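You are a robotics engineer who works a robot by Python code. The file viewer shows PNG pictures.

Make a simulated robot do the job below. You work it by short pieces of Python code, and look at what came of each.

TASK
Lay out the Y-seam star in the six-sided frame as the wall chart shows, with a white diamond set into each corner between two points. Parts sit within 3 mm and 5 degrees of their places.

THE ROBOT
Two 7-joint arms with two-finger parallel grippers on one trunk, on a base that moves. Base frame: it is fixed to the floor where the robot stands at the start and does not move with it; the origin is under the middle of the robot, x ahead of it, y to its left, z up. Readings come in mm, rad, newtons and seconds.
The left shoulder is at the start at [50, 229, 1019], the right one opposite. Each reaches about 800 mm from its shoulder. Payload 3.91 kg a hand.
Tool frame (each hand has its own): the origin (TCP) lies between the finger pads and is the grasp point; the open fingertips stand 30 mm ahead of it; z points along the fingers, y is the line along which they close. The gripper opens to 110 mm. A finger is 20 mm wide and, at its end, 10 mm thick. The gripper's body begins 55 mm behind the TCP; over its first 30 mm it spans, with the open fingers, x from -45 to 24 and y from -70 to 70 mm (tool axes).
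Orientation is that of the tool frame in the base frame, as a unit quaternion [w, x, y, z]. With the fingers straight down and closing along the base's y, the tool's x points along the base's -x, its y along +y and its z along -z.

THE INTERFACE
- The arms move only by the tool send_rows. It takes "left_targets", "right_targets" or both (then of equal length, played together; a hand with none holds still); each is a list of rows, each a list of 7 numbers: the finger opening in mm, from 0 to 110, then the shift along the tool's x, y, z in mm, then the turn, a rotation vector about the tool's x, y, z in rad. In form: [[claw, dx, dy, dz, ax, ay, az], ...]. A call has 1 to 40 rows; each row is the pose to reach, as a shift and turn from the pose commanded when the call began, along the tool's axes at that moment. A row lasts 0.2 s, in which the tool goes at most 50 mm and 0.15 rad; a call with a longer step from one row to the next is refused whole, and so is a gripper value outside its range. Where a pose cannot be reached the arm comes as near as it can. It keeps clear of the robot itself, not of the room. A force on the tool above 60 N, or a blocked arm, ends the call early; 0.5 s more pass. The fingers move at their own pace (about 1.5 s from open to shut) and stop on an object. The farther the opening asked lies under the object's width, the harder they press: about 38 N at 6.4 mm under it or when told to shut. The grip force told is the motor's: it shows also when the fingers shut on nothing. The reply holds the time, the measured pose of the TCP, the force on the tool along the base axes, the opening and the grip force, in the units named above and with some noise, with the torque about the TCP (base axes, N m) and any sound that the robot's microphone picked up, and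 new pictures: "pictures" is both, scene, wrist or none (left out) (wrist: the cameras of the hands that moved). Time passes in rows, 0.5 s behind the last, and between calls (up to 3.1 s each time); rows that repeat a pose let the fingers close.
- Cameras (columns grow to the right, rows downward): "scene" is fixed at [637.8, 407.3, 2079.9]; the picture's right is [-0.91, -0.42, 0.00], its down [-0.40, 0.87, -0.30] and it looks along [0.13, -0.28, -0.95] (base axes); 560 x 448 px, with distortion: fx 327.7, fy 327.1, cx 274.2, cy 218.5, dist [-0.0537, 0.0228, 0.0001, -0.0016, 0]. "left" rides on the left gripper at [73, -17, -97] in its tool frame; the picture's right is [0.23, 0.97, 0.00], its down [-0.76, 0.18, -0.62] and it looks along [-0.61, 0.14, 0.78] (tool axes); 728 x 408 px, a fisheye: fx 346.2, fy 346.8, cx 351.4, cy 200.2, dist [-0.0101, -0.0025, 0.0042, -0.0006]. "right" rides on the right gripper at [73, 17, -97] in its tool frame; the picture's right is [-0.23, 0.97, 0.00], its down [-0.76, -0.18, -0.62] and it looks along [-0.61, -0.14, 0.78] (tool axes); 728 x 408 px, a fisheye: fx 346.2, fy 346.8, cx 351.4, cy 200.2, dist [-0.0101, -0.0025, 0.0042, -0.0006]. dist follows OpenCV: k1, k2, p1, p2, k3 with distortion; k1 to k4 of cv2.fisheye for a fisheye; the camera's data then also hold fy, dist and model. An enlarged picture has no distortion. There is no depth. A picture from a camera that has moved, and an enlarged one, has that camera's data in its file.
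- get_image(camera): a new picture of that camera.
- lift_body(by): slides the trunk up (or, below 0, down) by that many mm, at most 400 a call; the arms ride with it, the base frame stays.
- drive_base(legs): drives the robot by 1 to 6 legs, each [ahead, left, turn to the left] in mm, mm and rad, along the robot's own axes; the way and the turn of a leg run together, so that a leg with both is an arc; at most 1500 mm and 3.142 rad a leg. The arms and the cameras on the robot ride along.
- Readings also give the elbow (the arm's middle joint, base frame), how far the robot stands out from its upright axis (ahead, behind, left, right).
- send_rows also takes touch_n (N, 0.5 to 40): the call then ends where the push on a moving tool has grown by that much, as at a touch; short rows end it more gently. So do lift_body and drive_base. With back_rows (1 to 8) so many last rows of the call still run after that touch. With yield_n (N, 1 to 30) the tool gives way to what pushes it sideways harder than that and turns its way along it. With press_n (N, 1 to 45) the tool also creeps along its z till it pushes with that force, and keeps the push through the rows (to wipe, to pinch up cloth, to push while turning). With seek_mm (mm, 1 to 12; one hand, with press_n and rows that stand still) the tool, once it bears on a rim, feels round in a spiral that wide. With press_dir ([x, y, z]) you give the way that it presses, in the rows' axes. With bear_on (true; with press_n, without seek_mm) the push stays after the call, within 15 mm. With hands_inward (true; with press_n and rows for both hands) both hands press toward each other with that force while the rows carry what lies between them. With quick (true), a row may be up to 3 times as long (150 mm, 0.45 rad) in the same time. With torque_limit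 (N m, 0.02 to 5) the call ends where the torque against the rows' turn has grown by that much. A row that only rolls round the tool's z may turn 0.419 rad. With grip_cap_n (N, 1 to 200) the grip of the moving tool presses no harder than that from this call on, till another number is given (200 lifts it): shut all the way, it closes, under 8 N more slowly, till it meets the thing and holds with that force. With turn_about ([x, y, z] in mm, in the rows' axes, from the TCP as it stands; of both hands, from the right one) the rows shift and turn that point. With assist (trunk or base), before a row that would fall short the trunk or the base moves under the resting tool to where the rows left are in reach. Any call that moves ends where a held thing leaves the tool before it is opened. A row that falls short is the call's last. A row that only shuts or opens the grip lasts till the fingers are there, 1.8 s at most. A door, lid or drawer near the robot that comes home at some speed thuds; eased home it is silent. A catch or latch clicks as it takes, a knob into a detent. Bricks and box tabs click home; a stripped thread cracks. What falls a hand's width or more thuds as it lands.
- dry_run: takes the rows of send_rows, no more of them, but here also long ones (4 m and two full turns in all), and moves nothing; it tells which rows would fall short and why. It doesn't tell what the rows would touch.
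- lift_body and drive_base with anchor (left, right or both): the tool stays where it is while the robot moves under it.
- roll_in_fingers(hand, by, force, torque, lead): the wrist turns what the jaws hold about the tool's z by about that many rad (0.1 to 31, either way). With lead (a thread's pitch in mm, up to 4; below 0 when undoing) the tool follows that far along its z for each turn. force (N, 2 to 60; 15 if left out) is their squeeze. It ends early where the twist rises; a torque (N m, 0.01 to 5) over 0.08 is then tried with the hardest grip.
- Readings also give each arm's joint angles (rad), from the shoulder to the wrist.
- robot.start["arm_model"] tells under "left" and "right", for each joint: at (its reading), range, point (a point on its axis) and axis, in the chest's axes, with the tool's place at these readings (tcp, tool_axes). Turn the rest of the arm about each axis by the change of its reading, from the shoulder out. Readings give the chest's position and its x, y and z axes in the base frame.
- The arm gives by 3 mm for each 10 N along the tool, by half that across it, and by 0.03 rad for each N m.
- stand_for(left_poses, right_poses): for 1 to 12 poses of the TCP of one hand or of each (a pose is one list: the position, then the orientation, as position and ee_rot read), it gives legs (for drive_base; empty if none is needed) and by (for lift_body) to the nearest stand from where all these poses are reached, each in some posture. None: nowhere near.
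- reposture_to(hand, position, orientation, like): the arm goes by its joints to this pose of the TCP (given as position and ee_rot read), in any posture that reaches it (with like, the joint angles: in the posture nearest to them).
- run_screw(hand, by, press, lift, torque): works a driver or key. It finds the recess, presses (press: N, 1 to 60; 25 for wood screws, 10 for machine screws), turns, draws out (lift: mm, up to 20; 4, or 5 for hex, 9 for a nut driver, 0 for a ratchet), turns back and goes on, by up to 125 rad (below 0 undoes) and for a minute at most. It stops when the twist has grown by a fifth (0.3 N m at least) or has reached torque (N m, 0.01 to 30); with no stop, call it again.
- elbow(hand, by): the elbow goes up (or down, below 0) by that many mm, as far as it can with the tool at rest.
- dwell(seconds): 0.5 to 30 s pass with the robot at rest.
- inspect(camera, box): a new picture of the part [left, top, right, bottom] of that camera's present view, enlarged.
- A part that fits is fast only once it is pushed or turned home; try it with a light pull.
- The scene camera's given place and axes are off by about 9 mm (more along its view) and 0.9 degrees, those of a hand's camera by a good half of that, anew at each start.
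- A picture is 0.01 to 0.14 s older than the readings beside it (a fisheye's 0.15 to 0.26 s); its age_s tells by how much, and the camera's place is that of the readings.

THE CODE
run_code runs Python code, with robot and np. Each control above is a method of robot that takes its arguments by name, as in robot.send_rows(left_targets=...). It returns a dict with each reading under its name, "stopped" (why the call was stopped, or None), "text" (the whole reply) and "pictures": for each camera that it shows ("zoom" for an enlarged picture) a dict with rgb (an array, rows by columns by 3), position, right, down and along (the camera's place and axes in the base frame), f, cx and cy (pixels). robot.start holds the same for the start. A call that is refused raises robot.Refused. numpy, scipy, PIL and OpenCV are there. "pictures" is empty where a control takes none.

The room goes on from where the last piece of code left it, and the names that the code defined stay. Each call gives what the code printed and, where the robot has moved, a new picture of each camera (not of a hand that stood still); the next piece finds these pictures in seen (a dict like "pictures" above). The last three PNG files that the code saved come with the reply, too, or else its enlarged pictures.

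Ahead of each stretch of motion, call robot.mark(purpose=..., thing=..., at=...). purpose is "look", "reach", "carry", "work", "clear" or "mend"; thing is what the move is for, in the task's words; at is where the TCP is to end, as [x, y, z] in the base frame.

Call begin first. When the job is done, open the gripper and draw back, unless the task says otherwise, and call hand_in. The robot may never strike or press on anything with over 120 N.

Request:
begin()

```text
The code runs in /workdir/runs/start0.
time: 0.0
left_position: [378.6, 175.0, 1171.7]
left_ee_rot: [0.0, 0.0, 1.0, 0.0]
left_force: [0.3, -0.6, 0.0]
left_torque: [0.0, 0.0, -0.01]
left_finger_gap: 110.1
left_grasp_force: 0.1
left_joint angles: [2.447, 0.613, -1.674, 1.485, -0.855, 2.011, -2.142]
left_elbow: [223.4, 393.7, 1220.6]
right_position: [488.2, -109.6, 1176.5]
right_ee_rot: [-0.001, 0.0, 1.0, 0.0]
right_force: [-1.0, -0.1, 1.2]
right_torque: [0.0, 0.0, -0.01]
right_finger_gap: 109.9
right_grasp_force: 0.1
right_joint angles: [2.33, 0.202, -1.787, 0.857, -0.953, 2.011, -2.428]
right_elbow: [271.8, -270.6, 1226.9]
trunk travel left (down, up): [-239.0, 264.0]
robot x, y, heading: [-4.5, -0.4, 0.004]
stands out: [536.0, 295.0, 457.0, 341.0]
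chest position: [0.5, -0.1, 1019.4]
chest axes: [[1.0, 0.0, 0.0], [0.0, 1.0, 0.0], [0.0, 0.0, 1.0]]
at 0 s; pictures: scene, right, left
```

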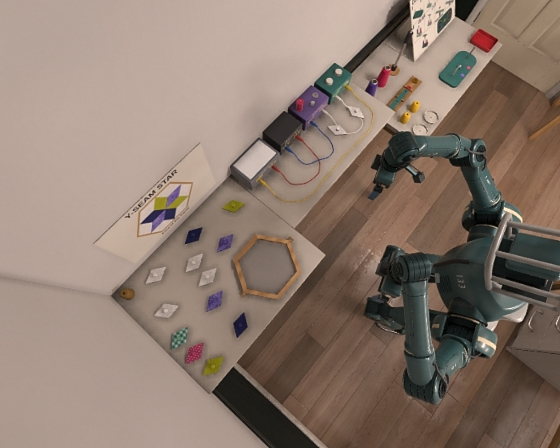

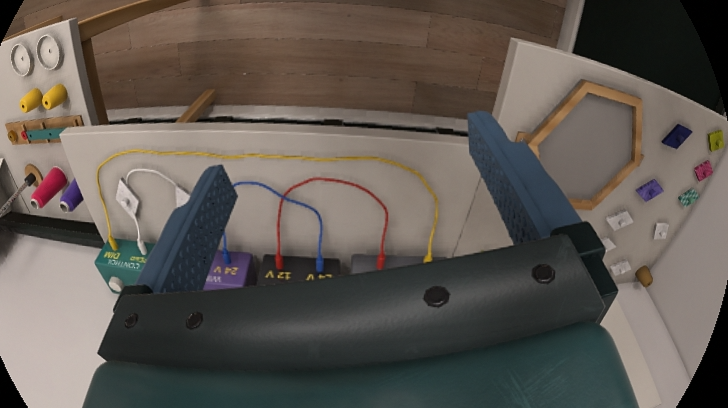

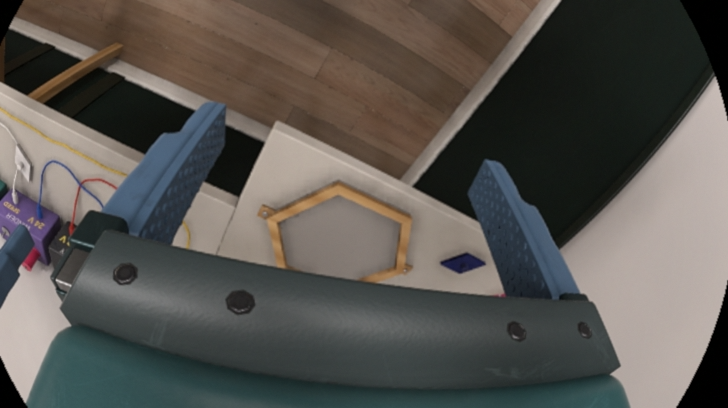

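```python
print(robot.start.keys())
print(robot.start['arm_model'])
for k,v in robot.start['pictures'].items():
    print(k,{a:b for a,b in v.items() if a!='rgb'})
from PIL import Image
def save(p,name):
    Image.fromarray(p['rgb'] if isinstance(p,dict) else p).save(name)
z1=robot.inspect(camera='scene',box=[110,150,220,260]); print(z1['text']); save(z1['pictures']['zoom'],'a.png')
z2=robot.inspect(camera='scene',box=[110,180,330,400]); save(z2['pictures']['zoom'],'b.png')
print({a:b for a,b in z2['pictures']['zoom'].items() if a!='rgb'}, z2['pictures']['zoom']['rgb'].shape)
```

```text
dict_keys(['stopped', 'text', 'time', 'left_position', 'left_ee_rot', 'left_force', 'left_torque', 'left_finger_gap', 'left_grasp_force', 'left_joint angles', 'left_elbow', 'right_position', 'right_ee_rot', 'right_force', 'right_torque', 'right_finger_gap', 'right_grasp_force', 'right_joint angles', 'right_elbow', 'trunk travel left (down, up)', 'robot x, y, heading', 'stands out', 'chest position', 'chest axes', 'pictures', 'arm_model'])
{'left': {'at': [2.44748, 0.61296, -1.67447, 1.48475, -0.85556, 2.00992, -2.14222], 'range': [[-1.15192, 2.96706], [-0.40143, 2.56563], [-2.56563, 2.56563], [0.03491, 2.51327], [-2.86234, 2.86234], [-2.00713, 2.00713], [-3.00197, 3.00197]], 'point': [[50.0, 164.6, 0.0], [50.0, 229.0, 0.0], [98.7, 282.5, 58.5], [221.1, 391.1, 202.4], [277.7, 330.9, 255.2], [377.4, 175.6, 342.1], [377.5, 175.6, 287.1]], 'axis': [[0.0, -1.0, 0.0], [-0.7686, 0.0, 0.6397], [-0.5233, -0.5753, -0.6287], [0.7264, 0.0846, -0.682], [-0.4888, 0.7612, -0.4262], [0.8411, 0.5409, 0.0014], [-0.0018, 0.0002, 1.0]], 'slides': [False, False, False, False, False, False, False], 'tcp': [377.8, 175.5, 152.1], 'tool_axes': [[-1.0, -0.0002, -0.0018], [-0.0002, 1.0, -0.0002], [0.0018, -0.0002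, -1.0]]}, 'right': {'at': [2.33036, 0.20176, -1.78739, 0.85748, -0.95312, 2.00992, -2.4274], 'range': [[-1.15192, 2.96706], [-0.40143, 2.56563], [-2.56563, 2.56563], [0.03491, 2.51327], [-2.86234, 2.86234], [-2.00713, 2.00713], [-3.00197, 3.00197]], 'point': [[50.0, -164.6, 0.0], [50.0, -229.0, 0.0], [116.1, -247.6, 62.7], [276.0, -272.0, 208.7], [348.7, -230.7, 260.0], [488.2, -109.8, 346.8], [488.2, -109.8, 291.8]], 'axis': [[0.0, -1.0, 0.0], [0.6886, 0.0, -0.7252], [0.7105, -0.2004, 0.6746], [-0.6413, 0.2105, 0.7379], [0.6841, 0.5924, 0.4255], [-0.6547, 0.7559, 0.0002], [0.0002, 0.0004, -1.0]], 'slides': [False, False, False, False, False, False, False], 'tcp': [488.2, -109.7, 156.8], 'tool_axes': [[-1.0, 0.0004, -0.0002], [0.0004, 1.0, 0.0004], [0.0002, 0.0004, -1.0]]}}
scene {'position': array([ 637.8,  407.3, 2079.9]), 'right': array([-0.9089, -0.4169,  0.    ]), 'down': array([-0.3974,  0.8663, -0.3027]), 'along': array([ 0.1262, -0.2751, -0.9531]), 'f': 327.7, 'cx': 274.2, 'cy': 218.5, 'fy': 327.1, 'dist': array([-0.0537,  0.0228,  0.0001, -0.0016,  0.    ]), 'model': 'radial', 'age_s': 0.073}
right {'position': array([ 414.6,  -92.1, 1272.6]), 'right': array([2.288e-01, 9.735e-01, 7.000e-04]), 'down': array([ 0.7617, -0.1794,  0.6226]), 'along': array([ 0.6062, -0.1419, -0.7825]), 'f': 346.2, 'cx': 351.4, 'cy': 200.2, 'fy': 346.8, 'dist': array([-0.0101, -0.0025,  0.0042, -0.0006]), 'model': 'fisheye', 'age_s': 0.2}
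left {'position': array([ 303.4,  159. , 1268.6]), 'right': array([-2.269e-01,  9.739e-01,  2.000e-04]), 'down': array([0.7605, 0.1771, 0.6247]), 'along': array([ 0.6083,  0.1419, -0.7809]), 'f': 346.2, 'cx': 351.4, 'cy': 200.2, 'fy': 346.8, 'dist': array([-0.0101, -0.0025,  0.0042, -0.0006]), 'model': 'fisheye', 'age_s': 0.23}
3.99 times; it has an f, cx and cy of its own
{'position': array([ 637.8,  407.3, 2079.9]), 'right': array([-0.9089, -0.4169,  0.    ]), 'down': array([-0.3974,  0.8663, -0.3027]), 'along': array([ 0.1262, -0.2751, -0.9531]), 'f': 649.2, 'cx': 389.5, 'cy': 77.2, 'age_s': 0.073} (445, 560, 3)
at 0 s; pictures: a.png, b.png
```

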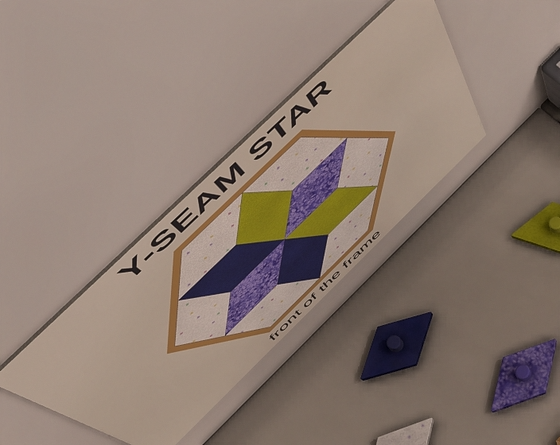

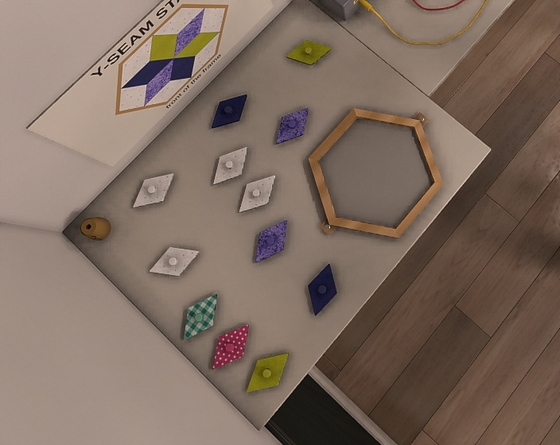

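```python
z1=robot.inspect(camera='scene',box=[305,85,385,155]); print(z1['text']); save(z1['pictures']['zoom'],'a.png')
z2=robot.inspect(camera='scene',box=[220,220,315,310]); save(z2['pictures']['zoom'],'b.png')
z3=robot.inspect(camera='scene',box=[125,170,205,245]); save(z3['pictures']['zoom'],'c.png')
```

```text
6.19 times; it has an f, cx and cy of its own
at 0 s; pictures: a.png, b.png, c.png
```

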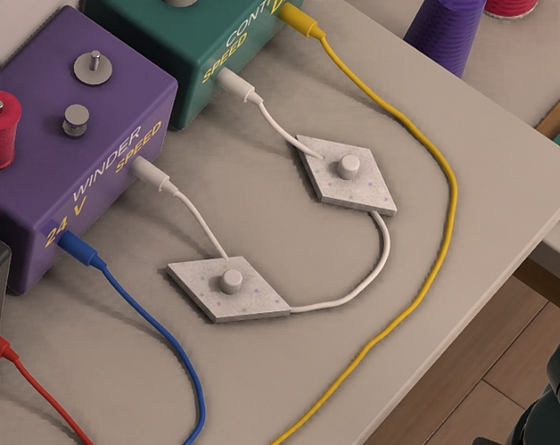

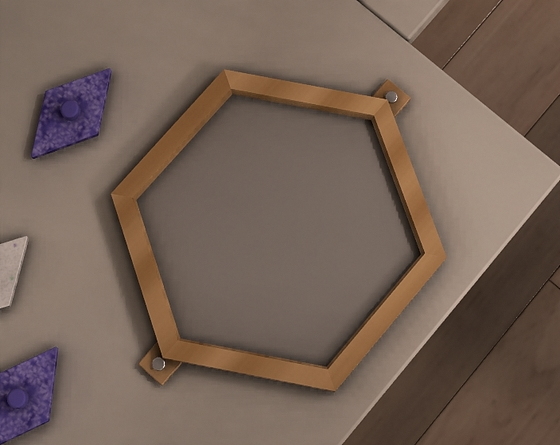

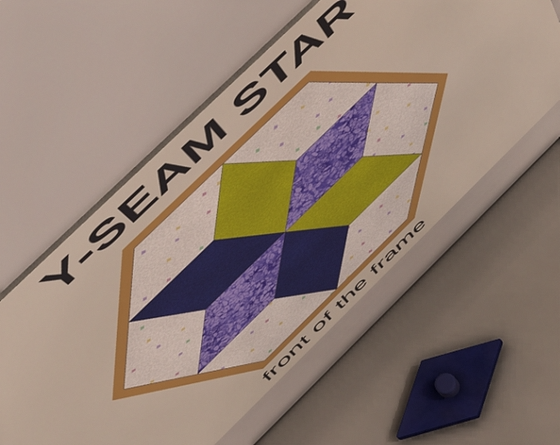

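```python
import cv2, json
from scipy.spatial.transform import Rotation as Rot
from scipy.optimize import least_squares
np.set_printoptions(precision=3, suppress=True, linewidth=160)
def camR(p): return np.array([p['right'],p['down'],p['along']]).T
def pix2cam(p,uv):
    uv=np.atleast_2d(np.array(uv,float))
    K=np.array([[p['f'],0,p['cx']],[0,p.get('fy',p['f']),p['cy']],[0,0,1.]])
    m=p.get('model')
    if m=='fisheye': n=cv2.fisheye.undistortPoints(uv[:,None,:],K,np.array(p['dist'],float))[:,0]
    elif m=='radial': n=cv2.undistortPoints(uv[:,None,:],K,np.array(p['dist'],float))[:,0]
    else: n=(uv-[p['cx'],p['cy']])/p['f']
    d=np.c_[n,np.ones(len(n))]
    return d/np.linalg.norm(d,axis=1)[:,None]
def rays(p,uv): return pix2cam(p,uv)@camR(p).T
def onplane(p,uv,z):
    d=rays(p,uv); o=np.array(p['position'])
    return o+d*((z-o[2])/d[:,2])[:,None]
def cam2pix(p,c):
    c=np.atleast_2d(c); m=p.get('model'); fy=p.get('fy',p['f'])
    if m=='fisheye':
        r=np.hypot(c[:,0],c[:,1]); th=np.arctan2(r,c[:,2]); k=p['dist']
        td=th*(1+k[0]*th**2+k[1]*th**4+k[2]*th**6+k[3]*th**8); s=td/np.maximum(r,1e-9)
        x,y=c[:,0]*s,c[:,1]*s
    else:
        x,y=c[:,0]/c[:,2],c[:,1]/c[:,2]
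        if m=='radial':
            k1,k2,p1,p2,k3=p['dist']; r2=x*x+y*y; s=1+k1*r2+k2*r2**2+k3*r2**3
            x,y=x*s+2*p1*x*y+p2*(r2+2*x*x), y*s+p1*(r2+2*y*y)+2*p2*x*y
    return np.c_[x*p['f']+p['cx'],y*fy+p['cy']]
def proj(p,X): return cam2pix(p,(np.atleast_2d(X)-p['position'])@camR(p))
def tri(obs):
    A=np.zeros((3,3));b=np.zeros(3)
    for p,uv in obs:
        d=rays(p,uv)[0]; d/=np.linalg.norm(d); M=np.eye(3)-np.outer(d,d); A+=M;b+=M@p['position']
    X=np.linalg.solve(A,b)
    return X,[np.linalg.norm(np.cross(X-p['position'],rays(p,uv)[0])) for p,uv in obs]
def meta(p): return {a:b for a,b in p.items() if a!='rgb'}
Sfr=z2['pictures']['zoom']; Sw=z1['pictures']['zoom']; Sch=z3['pictures']['zoom']
L0=robot.inspect(camera='left',box=[245,165,425,290])['pictures']['zoom']; save(L0,'a.png'); print(meta(L0),L0['rgb'].shape)
R0=robot.inspect(camera='right',box=[505,65,665,220])['pictures']['zoom']; save(R0,'b.png'); print(meta(R0))
R0w=robot.inspect(camera='right',box=[95,155,215,265])['pictures']['zoom']; save(R0w,'c.png'); print(meta(R0w))
```

```text
{'position': array([ 303.4,  159. , 1268.6]), 'right': array([-0.227,  0.974,  0.   ]), 'down': array([0.76 , 0.177, 0.625]), 'along': array([ 0.608,  0.142, -0.781]), 'f': 1331.3, 'cx': 433.5, 'cy': 251.5, 'age_s': 0.23} (728, 728, 3)
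{'position': array([ 414.6,  -92.1, 1272.6]), 'right': array([0.229, 0.974, 0.001]), 'down': array([ 0.762, -0.179,  0.623]), 'along': array([ 0.606, -0.142, -0.782]), 'f': 776.3, 'cx': -370.6, 'cy': 568.5, 'age_s': 0.2}
{'position': array([ 414.6,  -92.1, 1272.6]), 'right': array([0.229, 0.974, 0.001]), 'down': array([ 0.762, -0.179,  0.623]), 'along': array([ 0.606, -0.142, -0.782]), 'f': 1397.5, 'cx': 1309.7, 'cy': 313.0, 'age_s': 0.2}
at 0 s; pictures: a.png, b.png, c.png
```

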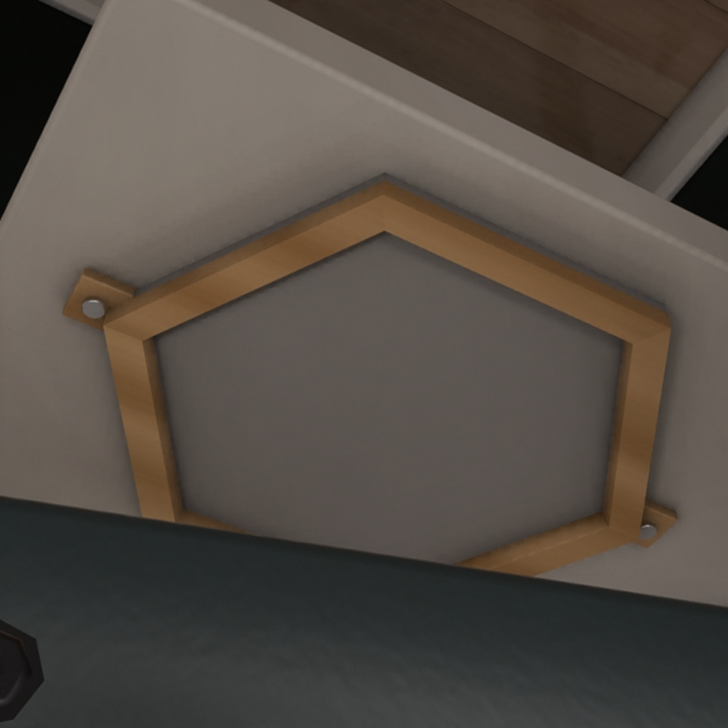

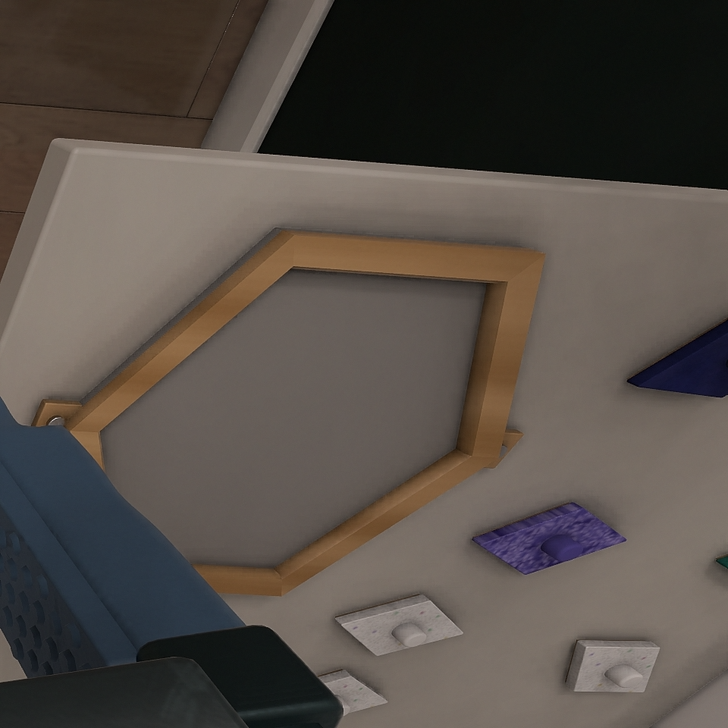

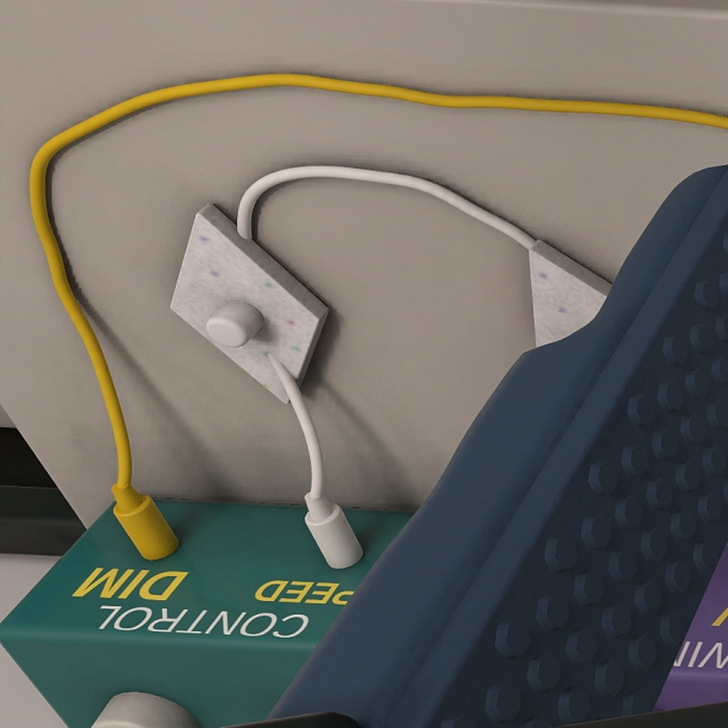

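```python
for n,o in {'R':[(Sfr,(374,118)),(L0,(144,341)),(R0,(100,432))],'FR':[(Sfr,(424,253)),(L0,(385,231)),(R0,(293,266))],'FL':[(Sfr,(328,368)),(L0,(633,343)),(R0,(507,281))],'L':[(Sfr,(180,340)),(L0,(611,526)),(R0,(473,456))],
  'wknob':[(Sw,(349,163)),(R0w,(226,331))],'wtip':[(Sw,(397,210)),(R0w,(197,213))],'wobt':[(Sw,(369,148)),(R0w,(170,306))]}.items():
    print(n,*tri(o))
S0=robot.start['pictures']['scene']
Z=800
for z in (780,800,830):
  print(z)
  print(onplane(Sfr,[(374,118),(424,253),(328,368),(180,340),(135,199),(232,92)],z))
```

```text
R [708.165 129.149 849.864] [np.float64(6.659627692155116), np.float64(3.851465114767294), np.float64(7.328239717609874)]
FR [627.403 213.323 851.777] [np.float64(11.384144977110479), np.float64(4.089397425944611), np.float64(8.503044172231819)]
FL [658.226 323.191 857.391] [np.float64(12.162185802663974), np.float64(5.854035189472908), np.float64(6.703190000018824)]
L [769.485 349.691 859.767] [np.float64(9.329805761687963), np.float64(5.099564680173559), np.float64(4.625438542799321)]
wknob [ 673.867 -599.673  819.151] [np.float64(14.125807209624224), np.float64(14.125703221784585)]
wtip [ 628.232 -588.895  802.099] [np.float64(13.61639105051791), np.float64(13.616334889483989)]
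wobt [ 664.782 -628.274  806.124] [np.float64(14.296158734484752), np.float64(14.296088321173617)]
780
[[718.462 110.021 780.   ]
 [636.629 194.931 780.   ]
 [669.407 309.486 780.   ]
 [784.962 338.648 780.   ]
 [867.743 252.713 780.   ]
 [834.605 138.978 780.   ]]
800
[[717.221 114.595 800.   ]
 [636.647 198.199 800.   ]
 [668.92  310.991 800.   ]
 [782.698 339.704 800.   ]
 [864.205 255.092 800.   ]
 [831.577 143.106 800.   ]]
830
[[715.36  121.456 830.   ]
 [636.674 203.1   830.   ]
 [668.191 313.248 830.   ]
 [779.301 341.288 830.   ]
 [858.899 258.659 830.   ]
 [827.035 149.299 830.   ]]
at 0 s; pictures: none, as the robot has not moved
```

```python
from PIL import ImageDraw
def ortho(p,x0,x1,y0,y1,z,res):
    # picture up = +x, picture left = +y
    xs=np.arange(x1,x0,-res); ys=np.arange(y1,y0,-res)
    X,Y=np.meshgrid(xs,ys,indexing='ij')
    P=np.c_[X.ravel(),Y.ravel(),np.full(X.size,z)]
    uv=proj(p,P).astype(np.float32).reshape(len(xs),len(ys),2)
    return cv2.remap(p['rgb'],uv[...,0],uv[...,1],cv2.INTER_LINEAR)
def grid(im,x0,x1,y0,y1,res,step):
    I=Image.fromarray(im); d=ImageDraw.Draw(I,'RGBA')
    for x in np.arange(np.ceil(x0/step)*step,x1,step):
        r=(x1-x)/res; d.line([(0,r),(I.width,r)],fill=(0,255,255,70)); d.text((2,r),str(int(x)),fill=(0,255,255))
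    for y in np.arange(np.ceil(y0/step)*step,y1,step):
        c=(y1-y)/res; d.line([(c,0),(c,I.height)],fill=(0,255,255,70)); d.text((c+2,2),str(int(y)),fill=(0,255,255))
    return I
tiles=[]
for bx in ([105,255,235,400],[180,210,330,345],[150,170,290,290],[225,120,345,235],[290,55,410,175]):
    tiles.append(robot.inspect(camera='scene',box=bx)['pictures']['zoom'])
B=(0,1350,-800,850)
im=ortho(S0,*B,845,1.3)
for t in tiles:
    o=ortho(t,*B,845,1.3); m=cv2.erode((o.sum(2)>0).astype(np.uint8),np.ones((3,3)))>0; im[m]=o[m]
grid(im,*B,1.3,100).save('a.png')
save(robot.inspect(camera='scene',box=[300,140,560,420])['pictures']['zoom'],'b.png')
save(robot.inspect(camera='right',box=[150,0,560,180])['pictures']['zoom'],'c.png')
```

```text
at 0 s; pictures: a.png, b.png, c.png
```

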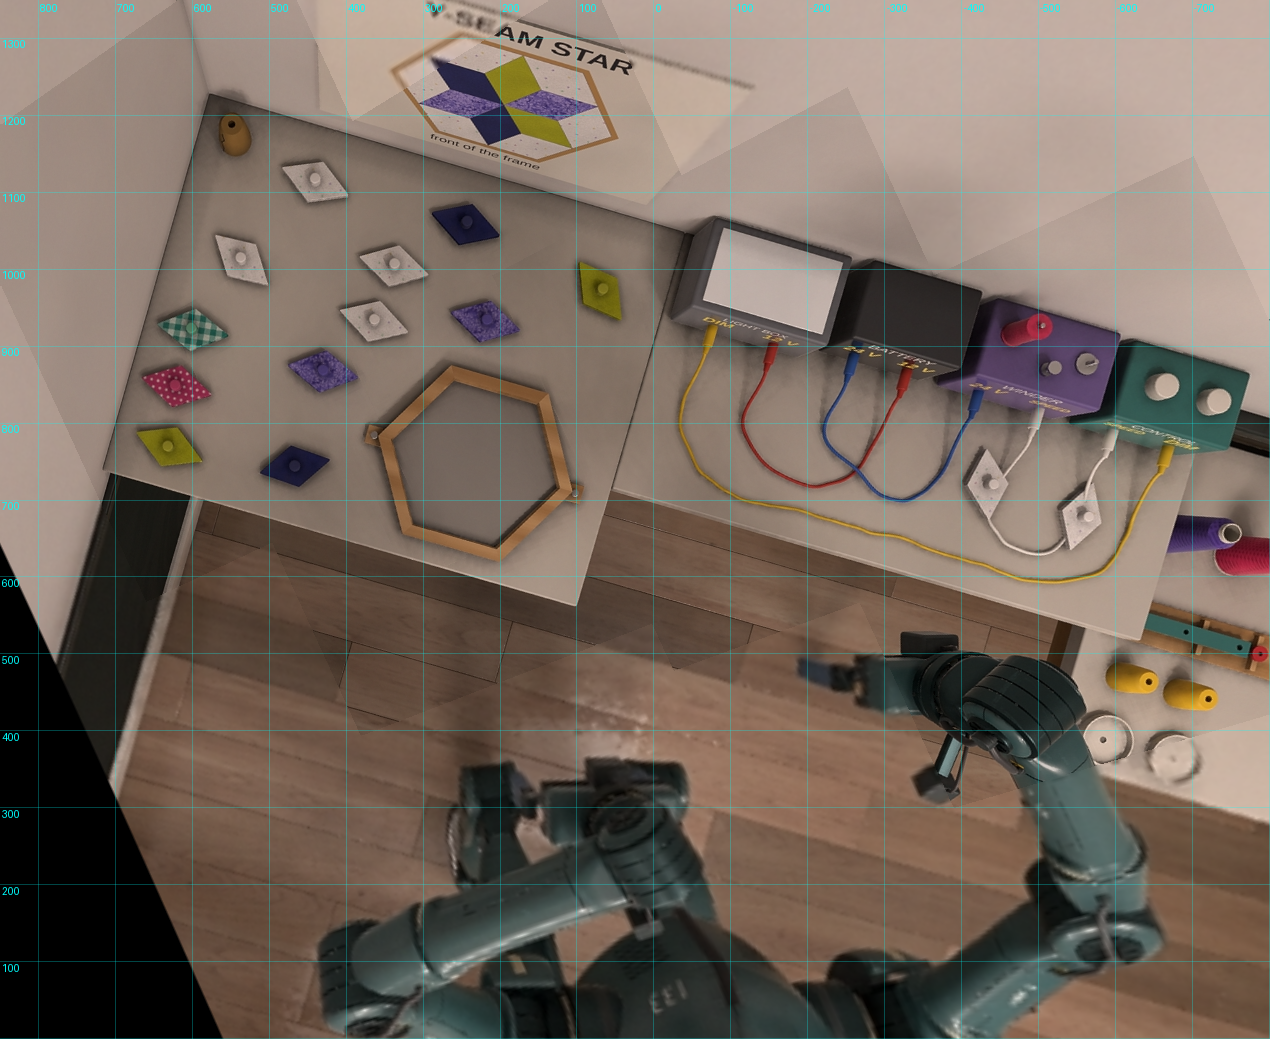

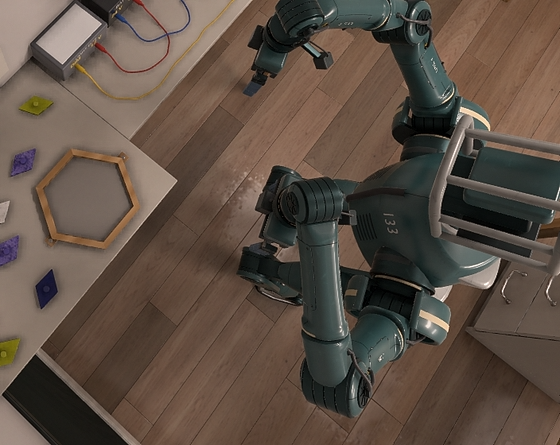

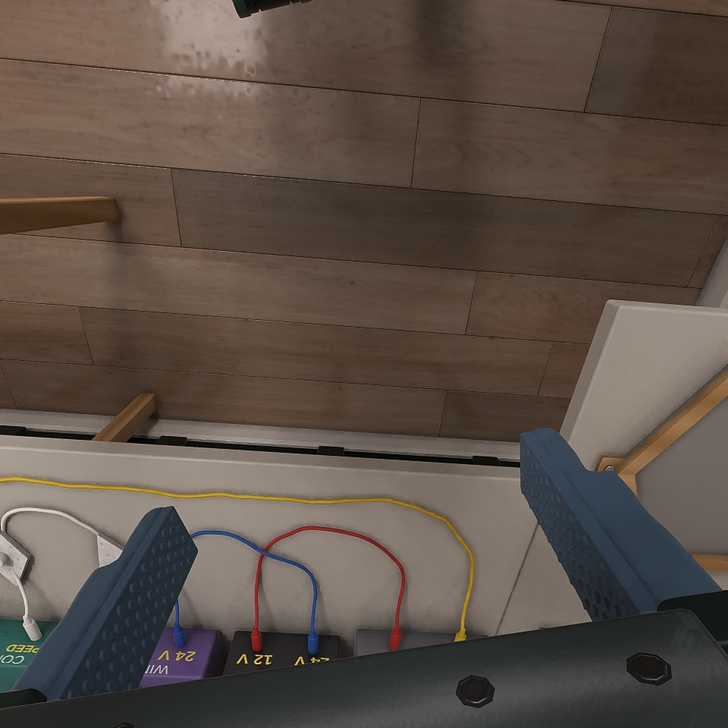

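```python
zb=robot.inspect(camera='scene',box=[390,210,540,360])['pictures']['zoom']
def bright(im,g=0.6): return (255*(im/255.)**g).astype(np.uint8)
save(bright(zb['rgb']),'a.png')
r=robot.get_image(camera='right')['pictures']['right']; l=robot.get_image(camera='left')['pictures']['left']
save(cv2.resize(bright(np.vstack([r['rgb'],l['rgb']]),0.7),None,fx=1.6,fy=1.6,interpolation=cv2.INTER_CUBIC),'b.png')
def Rdown(yaw): return Rot.from_euler('z',yaw)*Rot.from_quat([0,1,0,0])
def quat(R): q=R.as_quat(); return [float(q[3]),float(q[0]),float(q[1]),float(q[2])]
def fromq(q): return Rot.from_quat([q[1],q[2],q[3],q[0]])
q=quat(Rdown(-0.28))
Lp=[[1113,441,875]+q,[1013,537,875]+q,[1060,245,875]+q,[769,630,875]+q,[746,236,875]+q,[670,215,875]+q]
Rp=[[677,-570,860]+q,[746,236,875]+q,[972,69,875]+q]
print(robot.stand_for(left_poses=Lp)['text'])
print(robot.stand_for(left_poses=Lp,right_poses=Rp)['text'])
print(robot.dry_run(left_targets=[[60,-100,0,100,0,0,0]]))
```

```text
legs: [[375.0, 375.0, 0.0], [0.0, 0.0, -1.047]]
by: 0.0
legs: None
by: None
{'stopped': None, 'text': 'every row is in reach', 'every row is in reach': '', 'pictures': {}}
at 0 s; pictures: scene, a.png, b.png
```

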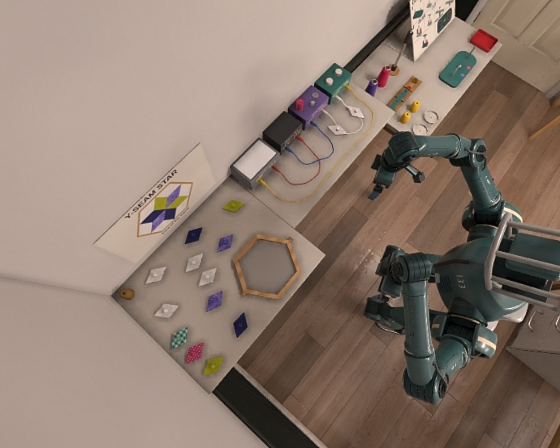

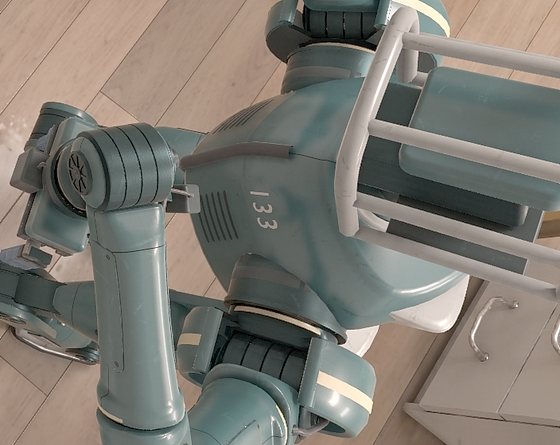

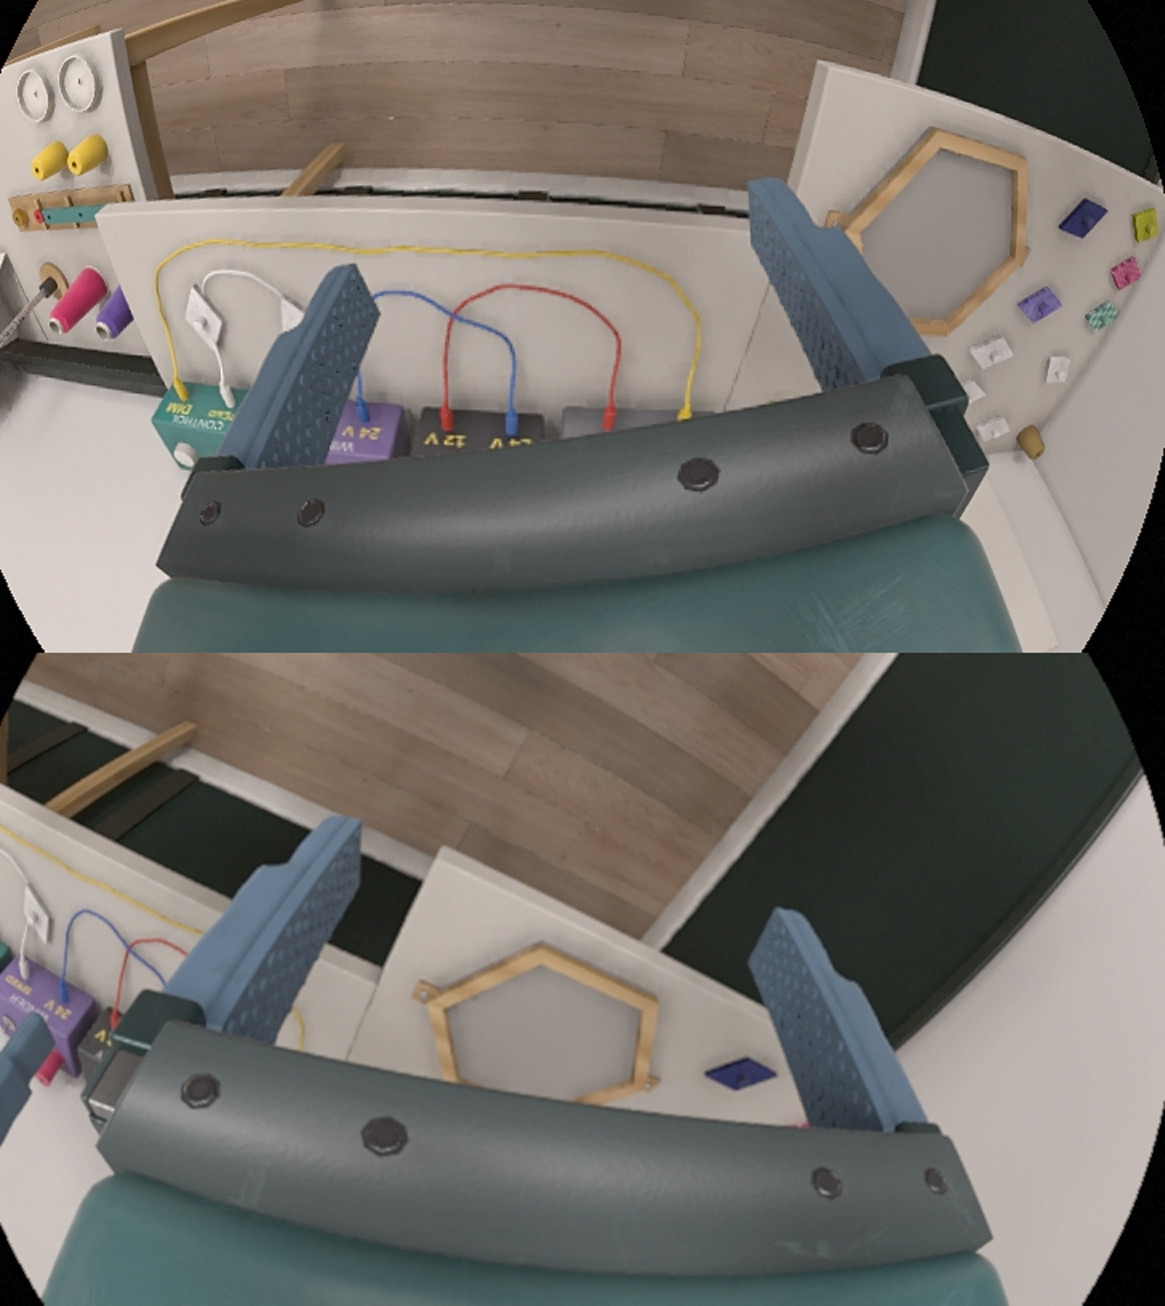

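```python
AM=robot.start['arm_model']
def fk(hand,q,full=False):
    m=AM[hand]; R=np.eye(3); t=np.zeros(3); pts=[]; axs=[]
    for i in range(7):
        a=np.array(m['axis'][i]); a=a/np.linalg.norm(a); p=np.array(m['point'][i])
        pts.append(R@p+t); axs.append(R@a)
        Ri=Rot.from_rotvec(a*(q[i]-m['at'][i])).as_matrix()
        t=t+R@(p-Ri@p); R=R@Ri
    P=R@np.array(m['tcp'])+t; RT=R@np.array(m['tool_axes']).T
    return (P,RT,np.array(pts),np.array(axs)) if full else (P,RT)
for q4 in (0.035,0.3,0.5,0.7,1,1.5,2,2.2,2.3,2.4,2.513):
    q=np.array(AM['left']['at']); q[3]=q4; P,RT,pts,axs=fk('left',q,True); print(q4,np.linalg.norm(pts[5]-pts[1]).round(1),end=' | ')
TH=np.radians(-15.9)
U=np.array([np.cos(TH),np.sin(TH)]); V=np.array([-np.sin(TH),np.cos(TH)])
def uv(x): return np.array([np.dot(x[:2],U),np.dot(x[:2],V)])
def xy(u,v): return u*U+v*V
def o2w(c,r): return np.array([1350-1.3*r,850-1.3*c])
tips={'W1':[(282,166),(348,195)],'W2':[(215,235),(267,285)],'W3':[(359,255),(429,274)],'W4':[(339,309),(408,332)],
'N1':[(432,210),(499,236)],'N2':[(260,473),(330,459)],'P1':[(451,312),(520,330)],'P2':[(288,365),(358,376)],
'G1':[(579,262),(622,320)],'G2':[(136,431),(203,460)],'W5':[(987,448),(989,519)],'W6':[(1092,478),(1071,547)],
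'X1':[(158,324),(229,335)],'X2':[(143,377),(212,395)]}
PC={}
print()
for k,(a,b) in tips.items():
    a=o2w(*a);b=o2w(*b);c=(a+b)/2;d=b-a
    PC[k]=np.array([c[0],c[1],np.arctan2(d[1],d[0])%np.pi]); print(k,c,uv(c),np.linalg.norm(d).round(1),'axis rel. table',np.degrees((PC[k][2]-TH)%np.pi).round(1))
for n,pt in {'bl':(209,94),'br':(686,235),'fr':(576,605),'fl':(103,470),'n_fl':(612,492),'n_fr':(1140,639)}.items(): print(n,uv(o2w(*pt)))
```

```text
0.035 610.6 | 0.3 609.1 | 0.5 600.9 | 0.7 586.7 | 1 554.5 | 1.5 473.6 | 2 363.3 | 2.2 312.4 | 2.3 285.8 | 2.4 258.4 | 2.513 226.7 | 
W1 [1115.35  440.5 ] [951.999 729.207] 93.7 axis rel. table 82.2
W2 [1012.   536.7] [826.248 793.413] 93.8 axis rel. table 62.0
W3 [1006.15  337.8 ] [875.113 600.52 ] 94.3 axis rel. table 90.7
W4 [933.35 364.45] [797.797 606.206] 94.6 axis rel. table 87.5
N1 [1060.1   244.85] [952.463 525.907] 93.4 axis rel. table 84.7
N2 [744.2 466.5] [587.926 652.533] 92.8 axis rel. table 117.2
P1 [932.7  218.85] [837.06  465.999] 92.7 axis rel. table 91.3
P2 [868.35 430.1 ] [717.298 651.537] 92.1 axis rel. table 97.0
G1 [971.7   69.35] [915.525 332.903] 93.9 axis rel. table 52.5
G2 [770.85 629.65] [568.86  816.742] 94.9 axis rel. table 82.5
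W5 [ 721.45 -434.4 ] [ 812.856 -220.133] 92.3 axis rel. table 17.5
W6 [ 683.75 -555.95] [ 809.898 -347.36 ] 93.8 axis rel. table 179.0
X1 [921.65 598.45] [722.438 828.049] 93.4 axis rel. table 97.1
X2 [848.2  619.25] [646.1   827.931] 92.7 axis rel. table 91.3
bl [1022.395  892.542]
br [1015.99  245.95]
fr [514.217 251.704]
fl [514.545 891.159]
n_fl [668.318 246.939]
n_fr [ 672.574 -465.553]
at 0 s; pictures: none, as the robot has not moved
```

```python
def jac(hand,q):
    P,RT,pts,axs=fk(hand,q,True)
    return P,RT,pts,np.vstack([np.cross(axs,P-pts).T/300,axs.T])
def ik(hand,q0,Pt,Rt,it=60):
    q=np.array(q0,float); rg=np.array(AM[hand]['range'])
    for _ in range(it):
        P,RT,pts,J=jac(hand,q)
        e=np.r_[(Pt-P)/300,Rot.from_matrix(Rt@RT.T).as_rotvec()]
        if np.linalg.norm(e)<2e-4: break
        dq=J.T@np.linalg.solve(J@J.T+1e-3*np.eye(6),e); dq*=min(1,0.4/np.abs(dq).max())
        q=np.clip(q+dq,rg[:,0],rg[:,1])
    return q,np.linalg.norm(e),pts
def family(hand,Pt,Rt):
    rg=np.array(AM[hand]['range']); out=[]
    seed=np.array([0.9,0.7,-1.0,1.4,-1.2,1.6,-1.0])
    q,e,pts=ik(hand,seed,Pt,Rt,150)
    if e>1e-3: q,e,pts=ik(hand,AM[hand]['at'],Pt,Rt,150)
    if e>1e-3: return []
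    for sg in (1,-1):
        qq=q.copy(); nprev=None
        for k in range(30):
            _,_,pts,J=jac(hand,qq); n=np.linalg.svd(J)[2][-1]
            n=n*sg if nprev is None else n*np.sign(n@nprev)
            nprev=n; out.append((qq.copy(),pts[3].copy(),np.min(np.minimum(qq-rg[:,0],rg[:,1]-qq))))
            q2=qq+0.15*n
            if np.any(q2<rg[:,0]) or np.any(q2>rg[:,1]): break
            qq,e,_=ik(hand,q2,Pt,Rt,8)
    return out
def test(stand,hand,poses):
    u,v,h,zc=stand; Rb=Rot.from_euler('z',np.radians(h)).as_matrix(); o=np.array([u,v,zc])
    print('stand',stand,'shoulder',(o+Rb@np.array(AM[hand]['point'][1])).round())
    for n,(pu,pv,pz,yw) in poses.items():
        F=family(hand,Rb.T@(np.array([pu,pv,pz])-o),Rb.T@Rdown(np.radians(yw)).as_matrix())
        if not F: print('  ',n,'NONE'); continue
        b=max(F,key=lambda f:f[2]); E=np.array([o+Rb@f[1] for f in F])
        print('  ',n,'margin %.2f'%b[2],'q',b[0].round(2),'elbow',(o+Rb@b[1]).round(),'v max',E[:,1].max().round(),'z',E[:,2].min().round(),E[:,2].max().round())
zz=880
A_={'N2':(588,652,zz,-40),'f':(605,431,zz,23),'G2':(569,817,zz,80),'b':(701,431,zz,0),'P2':(717,651,zz,-10),'fl':(629,473,zz,13),'P1':(837,466,zz,-20),'br':(677,389,zz,9)}
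B_={'N1':(952,526,zz,0),'bl':(677,473,zz,-25),'G1':(915,333,zz,-15),'fr':(629,389,zz,-8),'W1':(952,729,zz,0),'W2':(826,793,zz,60),'w30':(725,473,zz,0),'w90':(653,514,zz,-20),'w270':(653,348,zz,-40),'w210':(581,389,zz,0),'w150':(581,473,zz,-20)}
test((170,300,-20,1019),'left',A_)
test((240,420,-30,1019),'left',B_)
for i in range(3):
    p=robot.get_image(camera='left'); print(p['text'],meta(p['pictures']['left']))
```

```text
stand (170, 300, -20, 1019) shoulder [ 295.  498. 1019.]
   N2 NONE
   f margin 0.35 q [ 2.24  1.13 -2.16  2.17 -1.33  1.45 -1.45] elbow [ 504.  712. 1102.] v max 717.0 z 949.0 1164.0
   G2 margin 0.46 q [ 1.18  2.11 -1.24  1.74 -1.38  1.53 -1.73] elbow [ 269.  802. 1079.] v max 808.0 z 952.0 1263.0
   b margin 0.51 q [ 2.02  1.02 -1.99  1.78 -1.35  1.49 -2.09] elbow [ 536.  682. 1089.] v max 685.0 z 961.0 1162.0
   P2 margin 0.17 q [ 1.5   1.48 -1.33  1.61 -1.57  1.74 -2.84] elbow [ 445.  770. 1020.] v max 771.0 z 959.0 1059.0
   fl margin 0.41 q [ 2.23  1.25 -2.14  2.1  -1.37  1.53 -1.78] elbow [ 485.  737. 1080.] v max 739.0 z 947.0 1115.0
   P1 margin 0.12 q [ 1.62  0.81 -1.49  1.07 -1.6   1.7  -2.88] elbow [ 581.  619. 1033.] v max 620.0 z 959.0 1131.0
   br margin 0.56 q [ 2.04  0.93 -2.    1.85 -1.32  1.45 -1.79] elbow [ 548.  659. 1101.] v max 664.0 z 957.0 1179.0
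stand (240, 420, -30, 1019) shoulder [ 398.  593. 1019.]
   N1 margin 0.45 q [ 1.84  0.85 -1.92  0.95 -1.34  1.56 -2.55] elbow [ 692.  678. 1070.] v max 680.0 z 959.0 1118.0
   bl margin 0.30 q [ 2.29  1.12 -2.21  2.22 -1.31  1.42 -2.07] elbow [ 638.  769. 1109.] v max 772.0 z 957.0 1156.0
   G1 margin 0.44 q [ 1.77  0.42 -1.87  0.76 -1.29  1.55 -2.57] elbow [ 700.  543. 1070.] v max 546.0 z 961.0 1117.0
   fr margin 0.31 q [ 2.31  0.73 -2.23  2.2  -1.18  1.19 -1.55] elbow [ 656.  670. 1173.] v max 684.0 z 944.0 1240.0
   W1 margin 0.05 q [ 1.77  1.17 -1.71  0.84 -1.55  1.66 -2.95] elbow [ 655.  766. 1044.] v max 766.0 z 989.0 1095.0
   W2 margin 0.63 q [ 0.27  1.94 -0.52  1.49 -1.19  1.37 -1.83] elbow [ 536.  852. 1122.] v max 870.0 z 966.0 1236.0
   w30 margin 0.47 q [ 2.13  1.12 -2.07  2.04 -1.35  1.49 -1.77] elbow [ 648.  763. 1091.] v max 765.0 z 948.0 1149.0
   w90 margin 0.16 q [ 1.11  1.3  -0.86  2.35 -1.47  1.84 -1.95] elbow [626. 802. 988.] v max 812.0 z 951.0 1105.0
   w270 margin 0.49 q [ 2.11  0.68 -2.04  2.02 -1.23  1.31 -2.11] elbow [ 679.  639. 1142.] v max 645.0 z 958.0 1240.0
   w210 margin 0.19 q [ 2.49  0.58 -2.35  2.32 -1.07  1.   -1.33] elbow [ 627.  644. 1223.] v max 668.0 z 962.0 1268.0
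   w150 NONE
taken {'position': array([ 303.4,  159. , 1268.6]), 'right': array([-0.227,  0.974,  0.   ]), 'down': array([0.76 , 0.177, 0.625]), 'along': array([ 0.608,  0.142, -0.781]), 'f': 346.2, 'cx': 351.4, 'cy': 200.2, 'fy': 346.8, 'dist': array([-0.01 , -0.003,  0.004, -0.001]), 'model': 'fisheye', 'age_s': 0.23}
taken {'position': array([ 303.4,  159. , 1268.6]), 'right': array([-0.227,  0.974,  0.   ]), 'down': array([0.76 , 0.177, 0.625]), 'along': array([ 0.608,  0.142, -0.781]), 'f': 346.2, 'cx': 351.4, 'cy': 200.2, 'fy': 346.8, 'dist': array([-0.01 , -0.003,  0.004, -0.001]), 'model': 'fisheye', 'age_s': 0.23}
taken {'position': array([ 303.4,  159. , 1268.6]), 'right': array([-0.227,  0.974,  0.   ]), 'down': array([0.76 , 0.177, 0.625]), 'along': array([ 0.608,  0.142, -0.781]), 'f': 346.2, 'cx': 351.4, 'cy': 200.2, 'fy': 346.8, 'dist': array([-0.01 , -0.003,  0.004, -0.001]), 'model': 'fisheye', 'age_s': 0.23}
at 0 s; pictures: none, as the robot has not moved
```

```python
def zoom_at(cam,p,X,half):
    c=proj(p,X)[0]
    hw=half*1.25 if cam=='scene' else half
    H,W=p['rgb'].shape[:2]
    box=[max(0,c[0]-hw),max(0,c[1]-half),min(W,c[0]+hw),min(H,c[1]+half)]
    return robot.inspect(camera=cam,box=[int(round(b)) for b in box])['pictures']['zoom']
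SZ={}
for k,c in PC.items(): SZ[k]=zoom_at('scene',S0,[c[0],c[1],845],36)
SZ['F']=zoom_at('scene',S0,[746,236,845],37)
def crop(p,X,h,sc=1):
    c=proj(p,X)[0].round().astype(int)
    im=cv2.getRectSubPix(p['rgb'],(2*h,2*h),(c[0]-.5,c[1]-.5))
    return cv2.resize(im,None,fx=sc,fy=sc,interpolation=cv2.INTER_CUBIC)
ks=[k for k in PC if k[0]!='X']
cr=[bright(crop(SZ[k],[PC[k][0],PC[k][1],845],95,2),0.75) for k in ks]
save(np.vstack([np.hstack(cr[i:i+4]) for i in (0,4,8)]),'a.png'); print(ks)
save(cv2.resize(SZ['F']['rgb'],None,fx=2.5,fy=2.5,interpolation=cv2.INTER_CUBIC),'b.png')
RP2=robot.inspect(camera='right',box=[600,160,680,240])['pictures']['zoom']; save(RP2,'c.png')
```

```text
['W1', 'W2', 'W3', 'W4', 'N1', 'N2', 'P1', 'P2', 'G1', 'G2', 'W5', 'W6']
at 0 s; pictures: a.png, b.png, c.png
```

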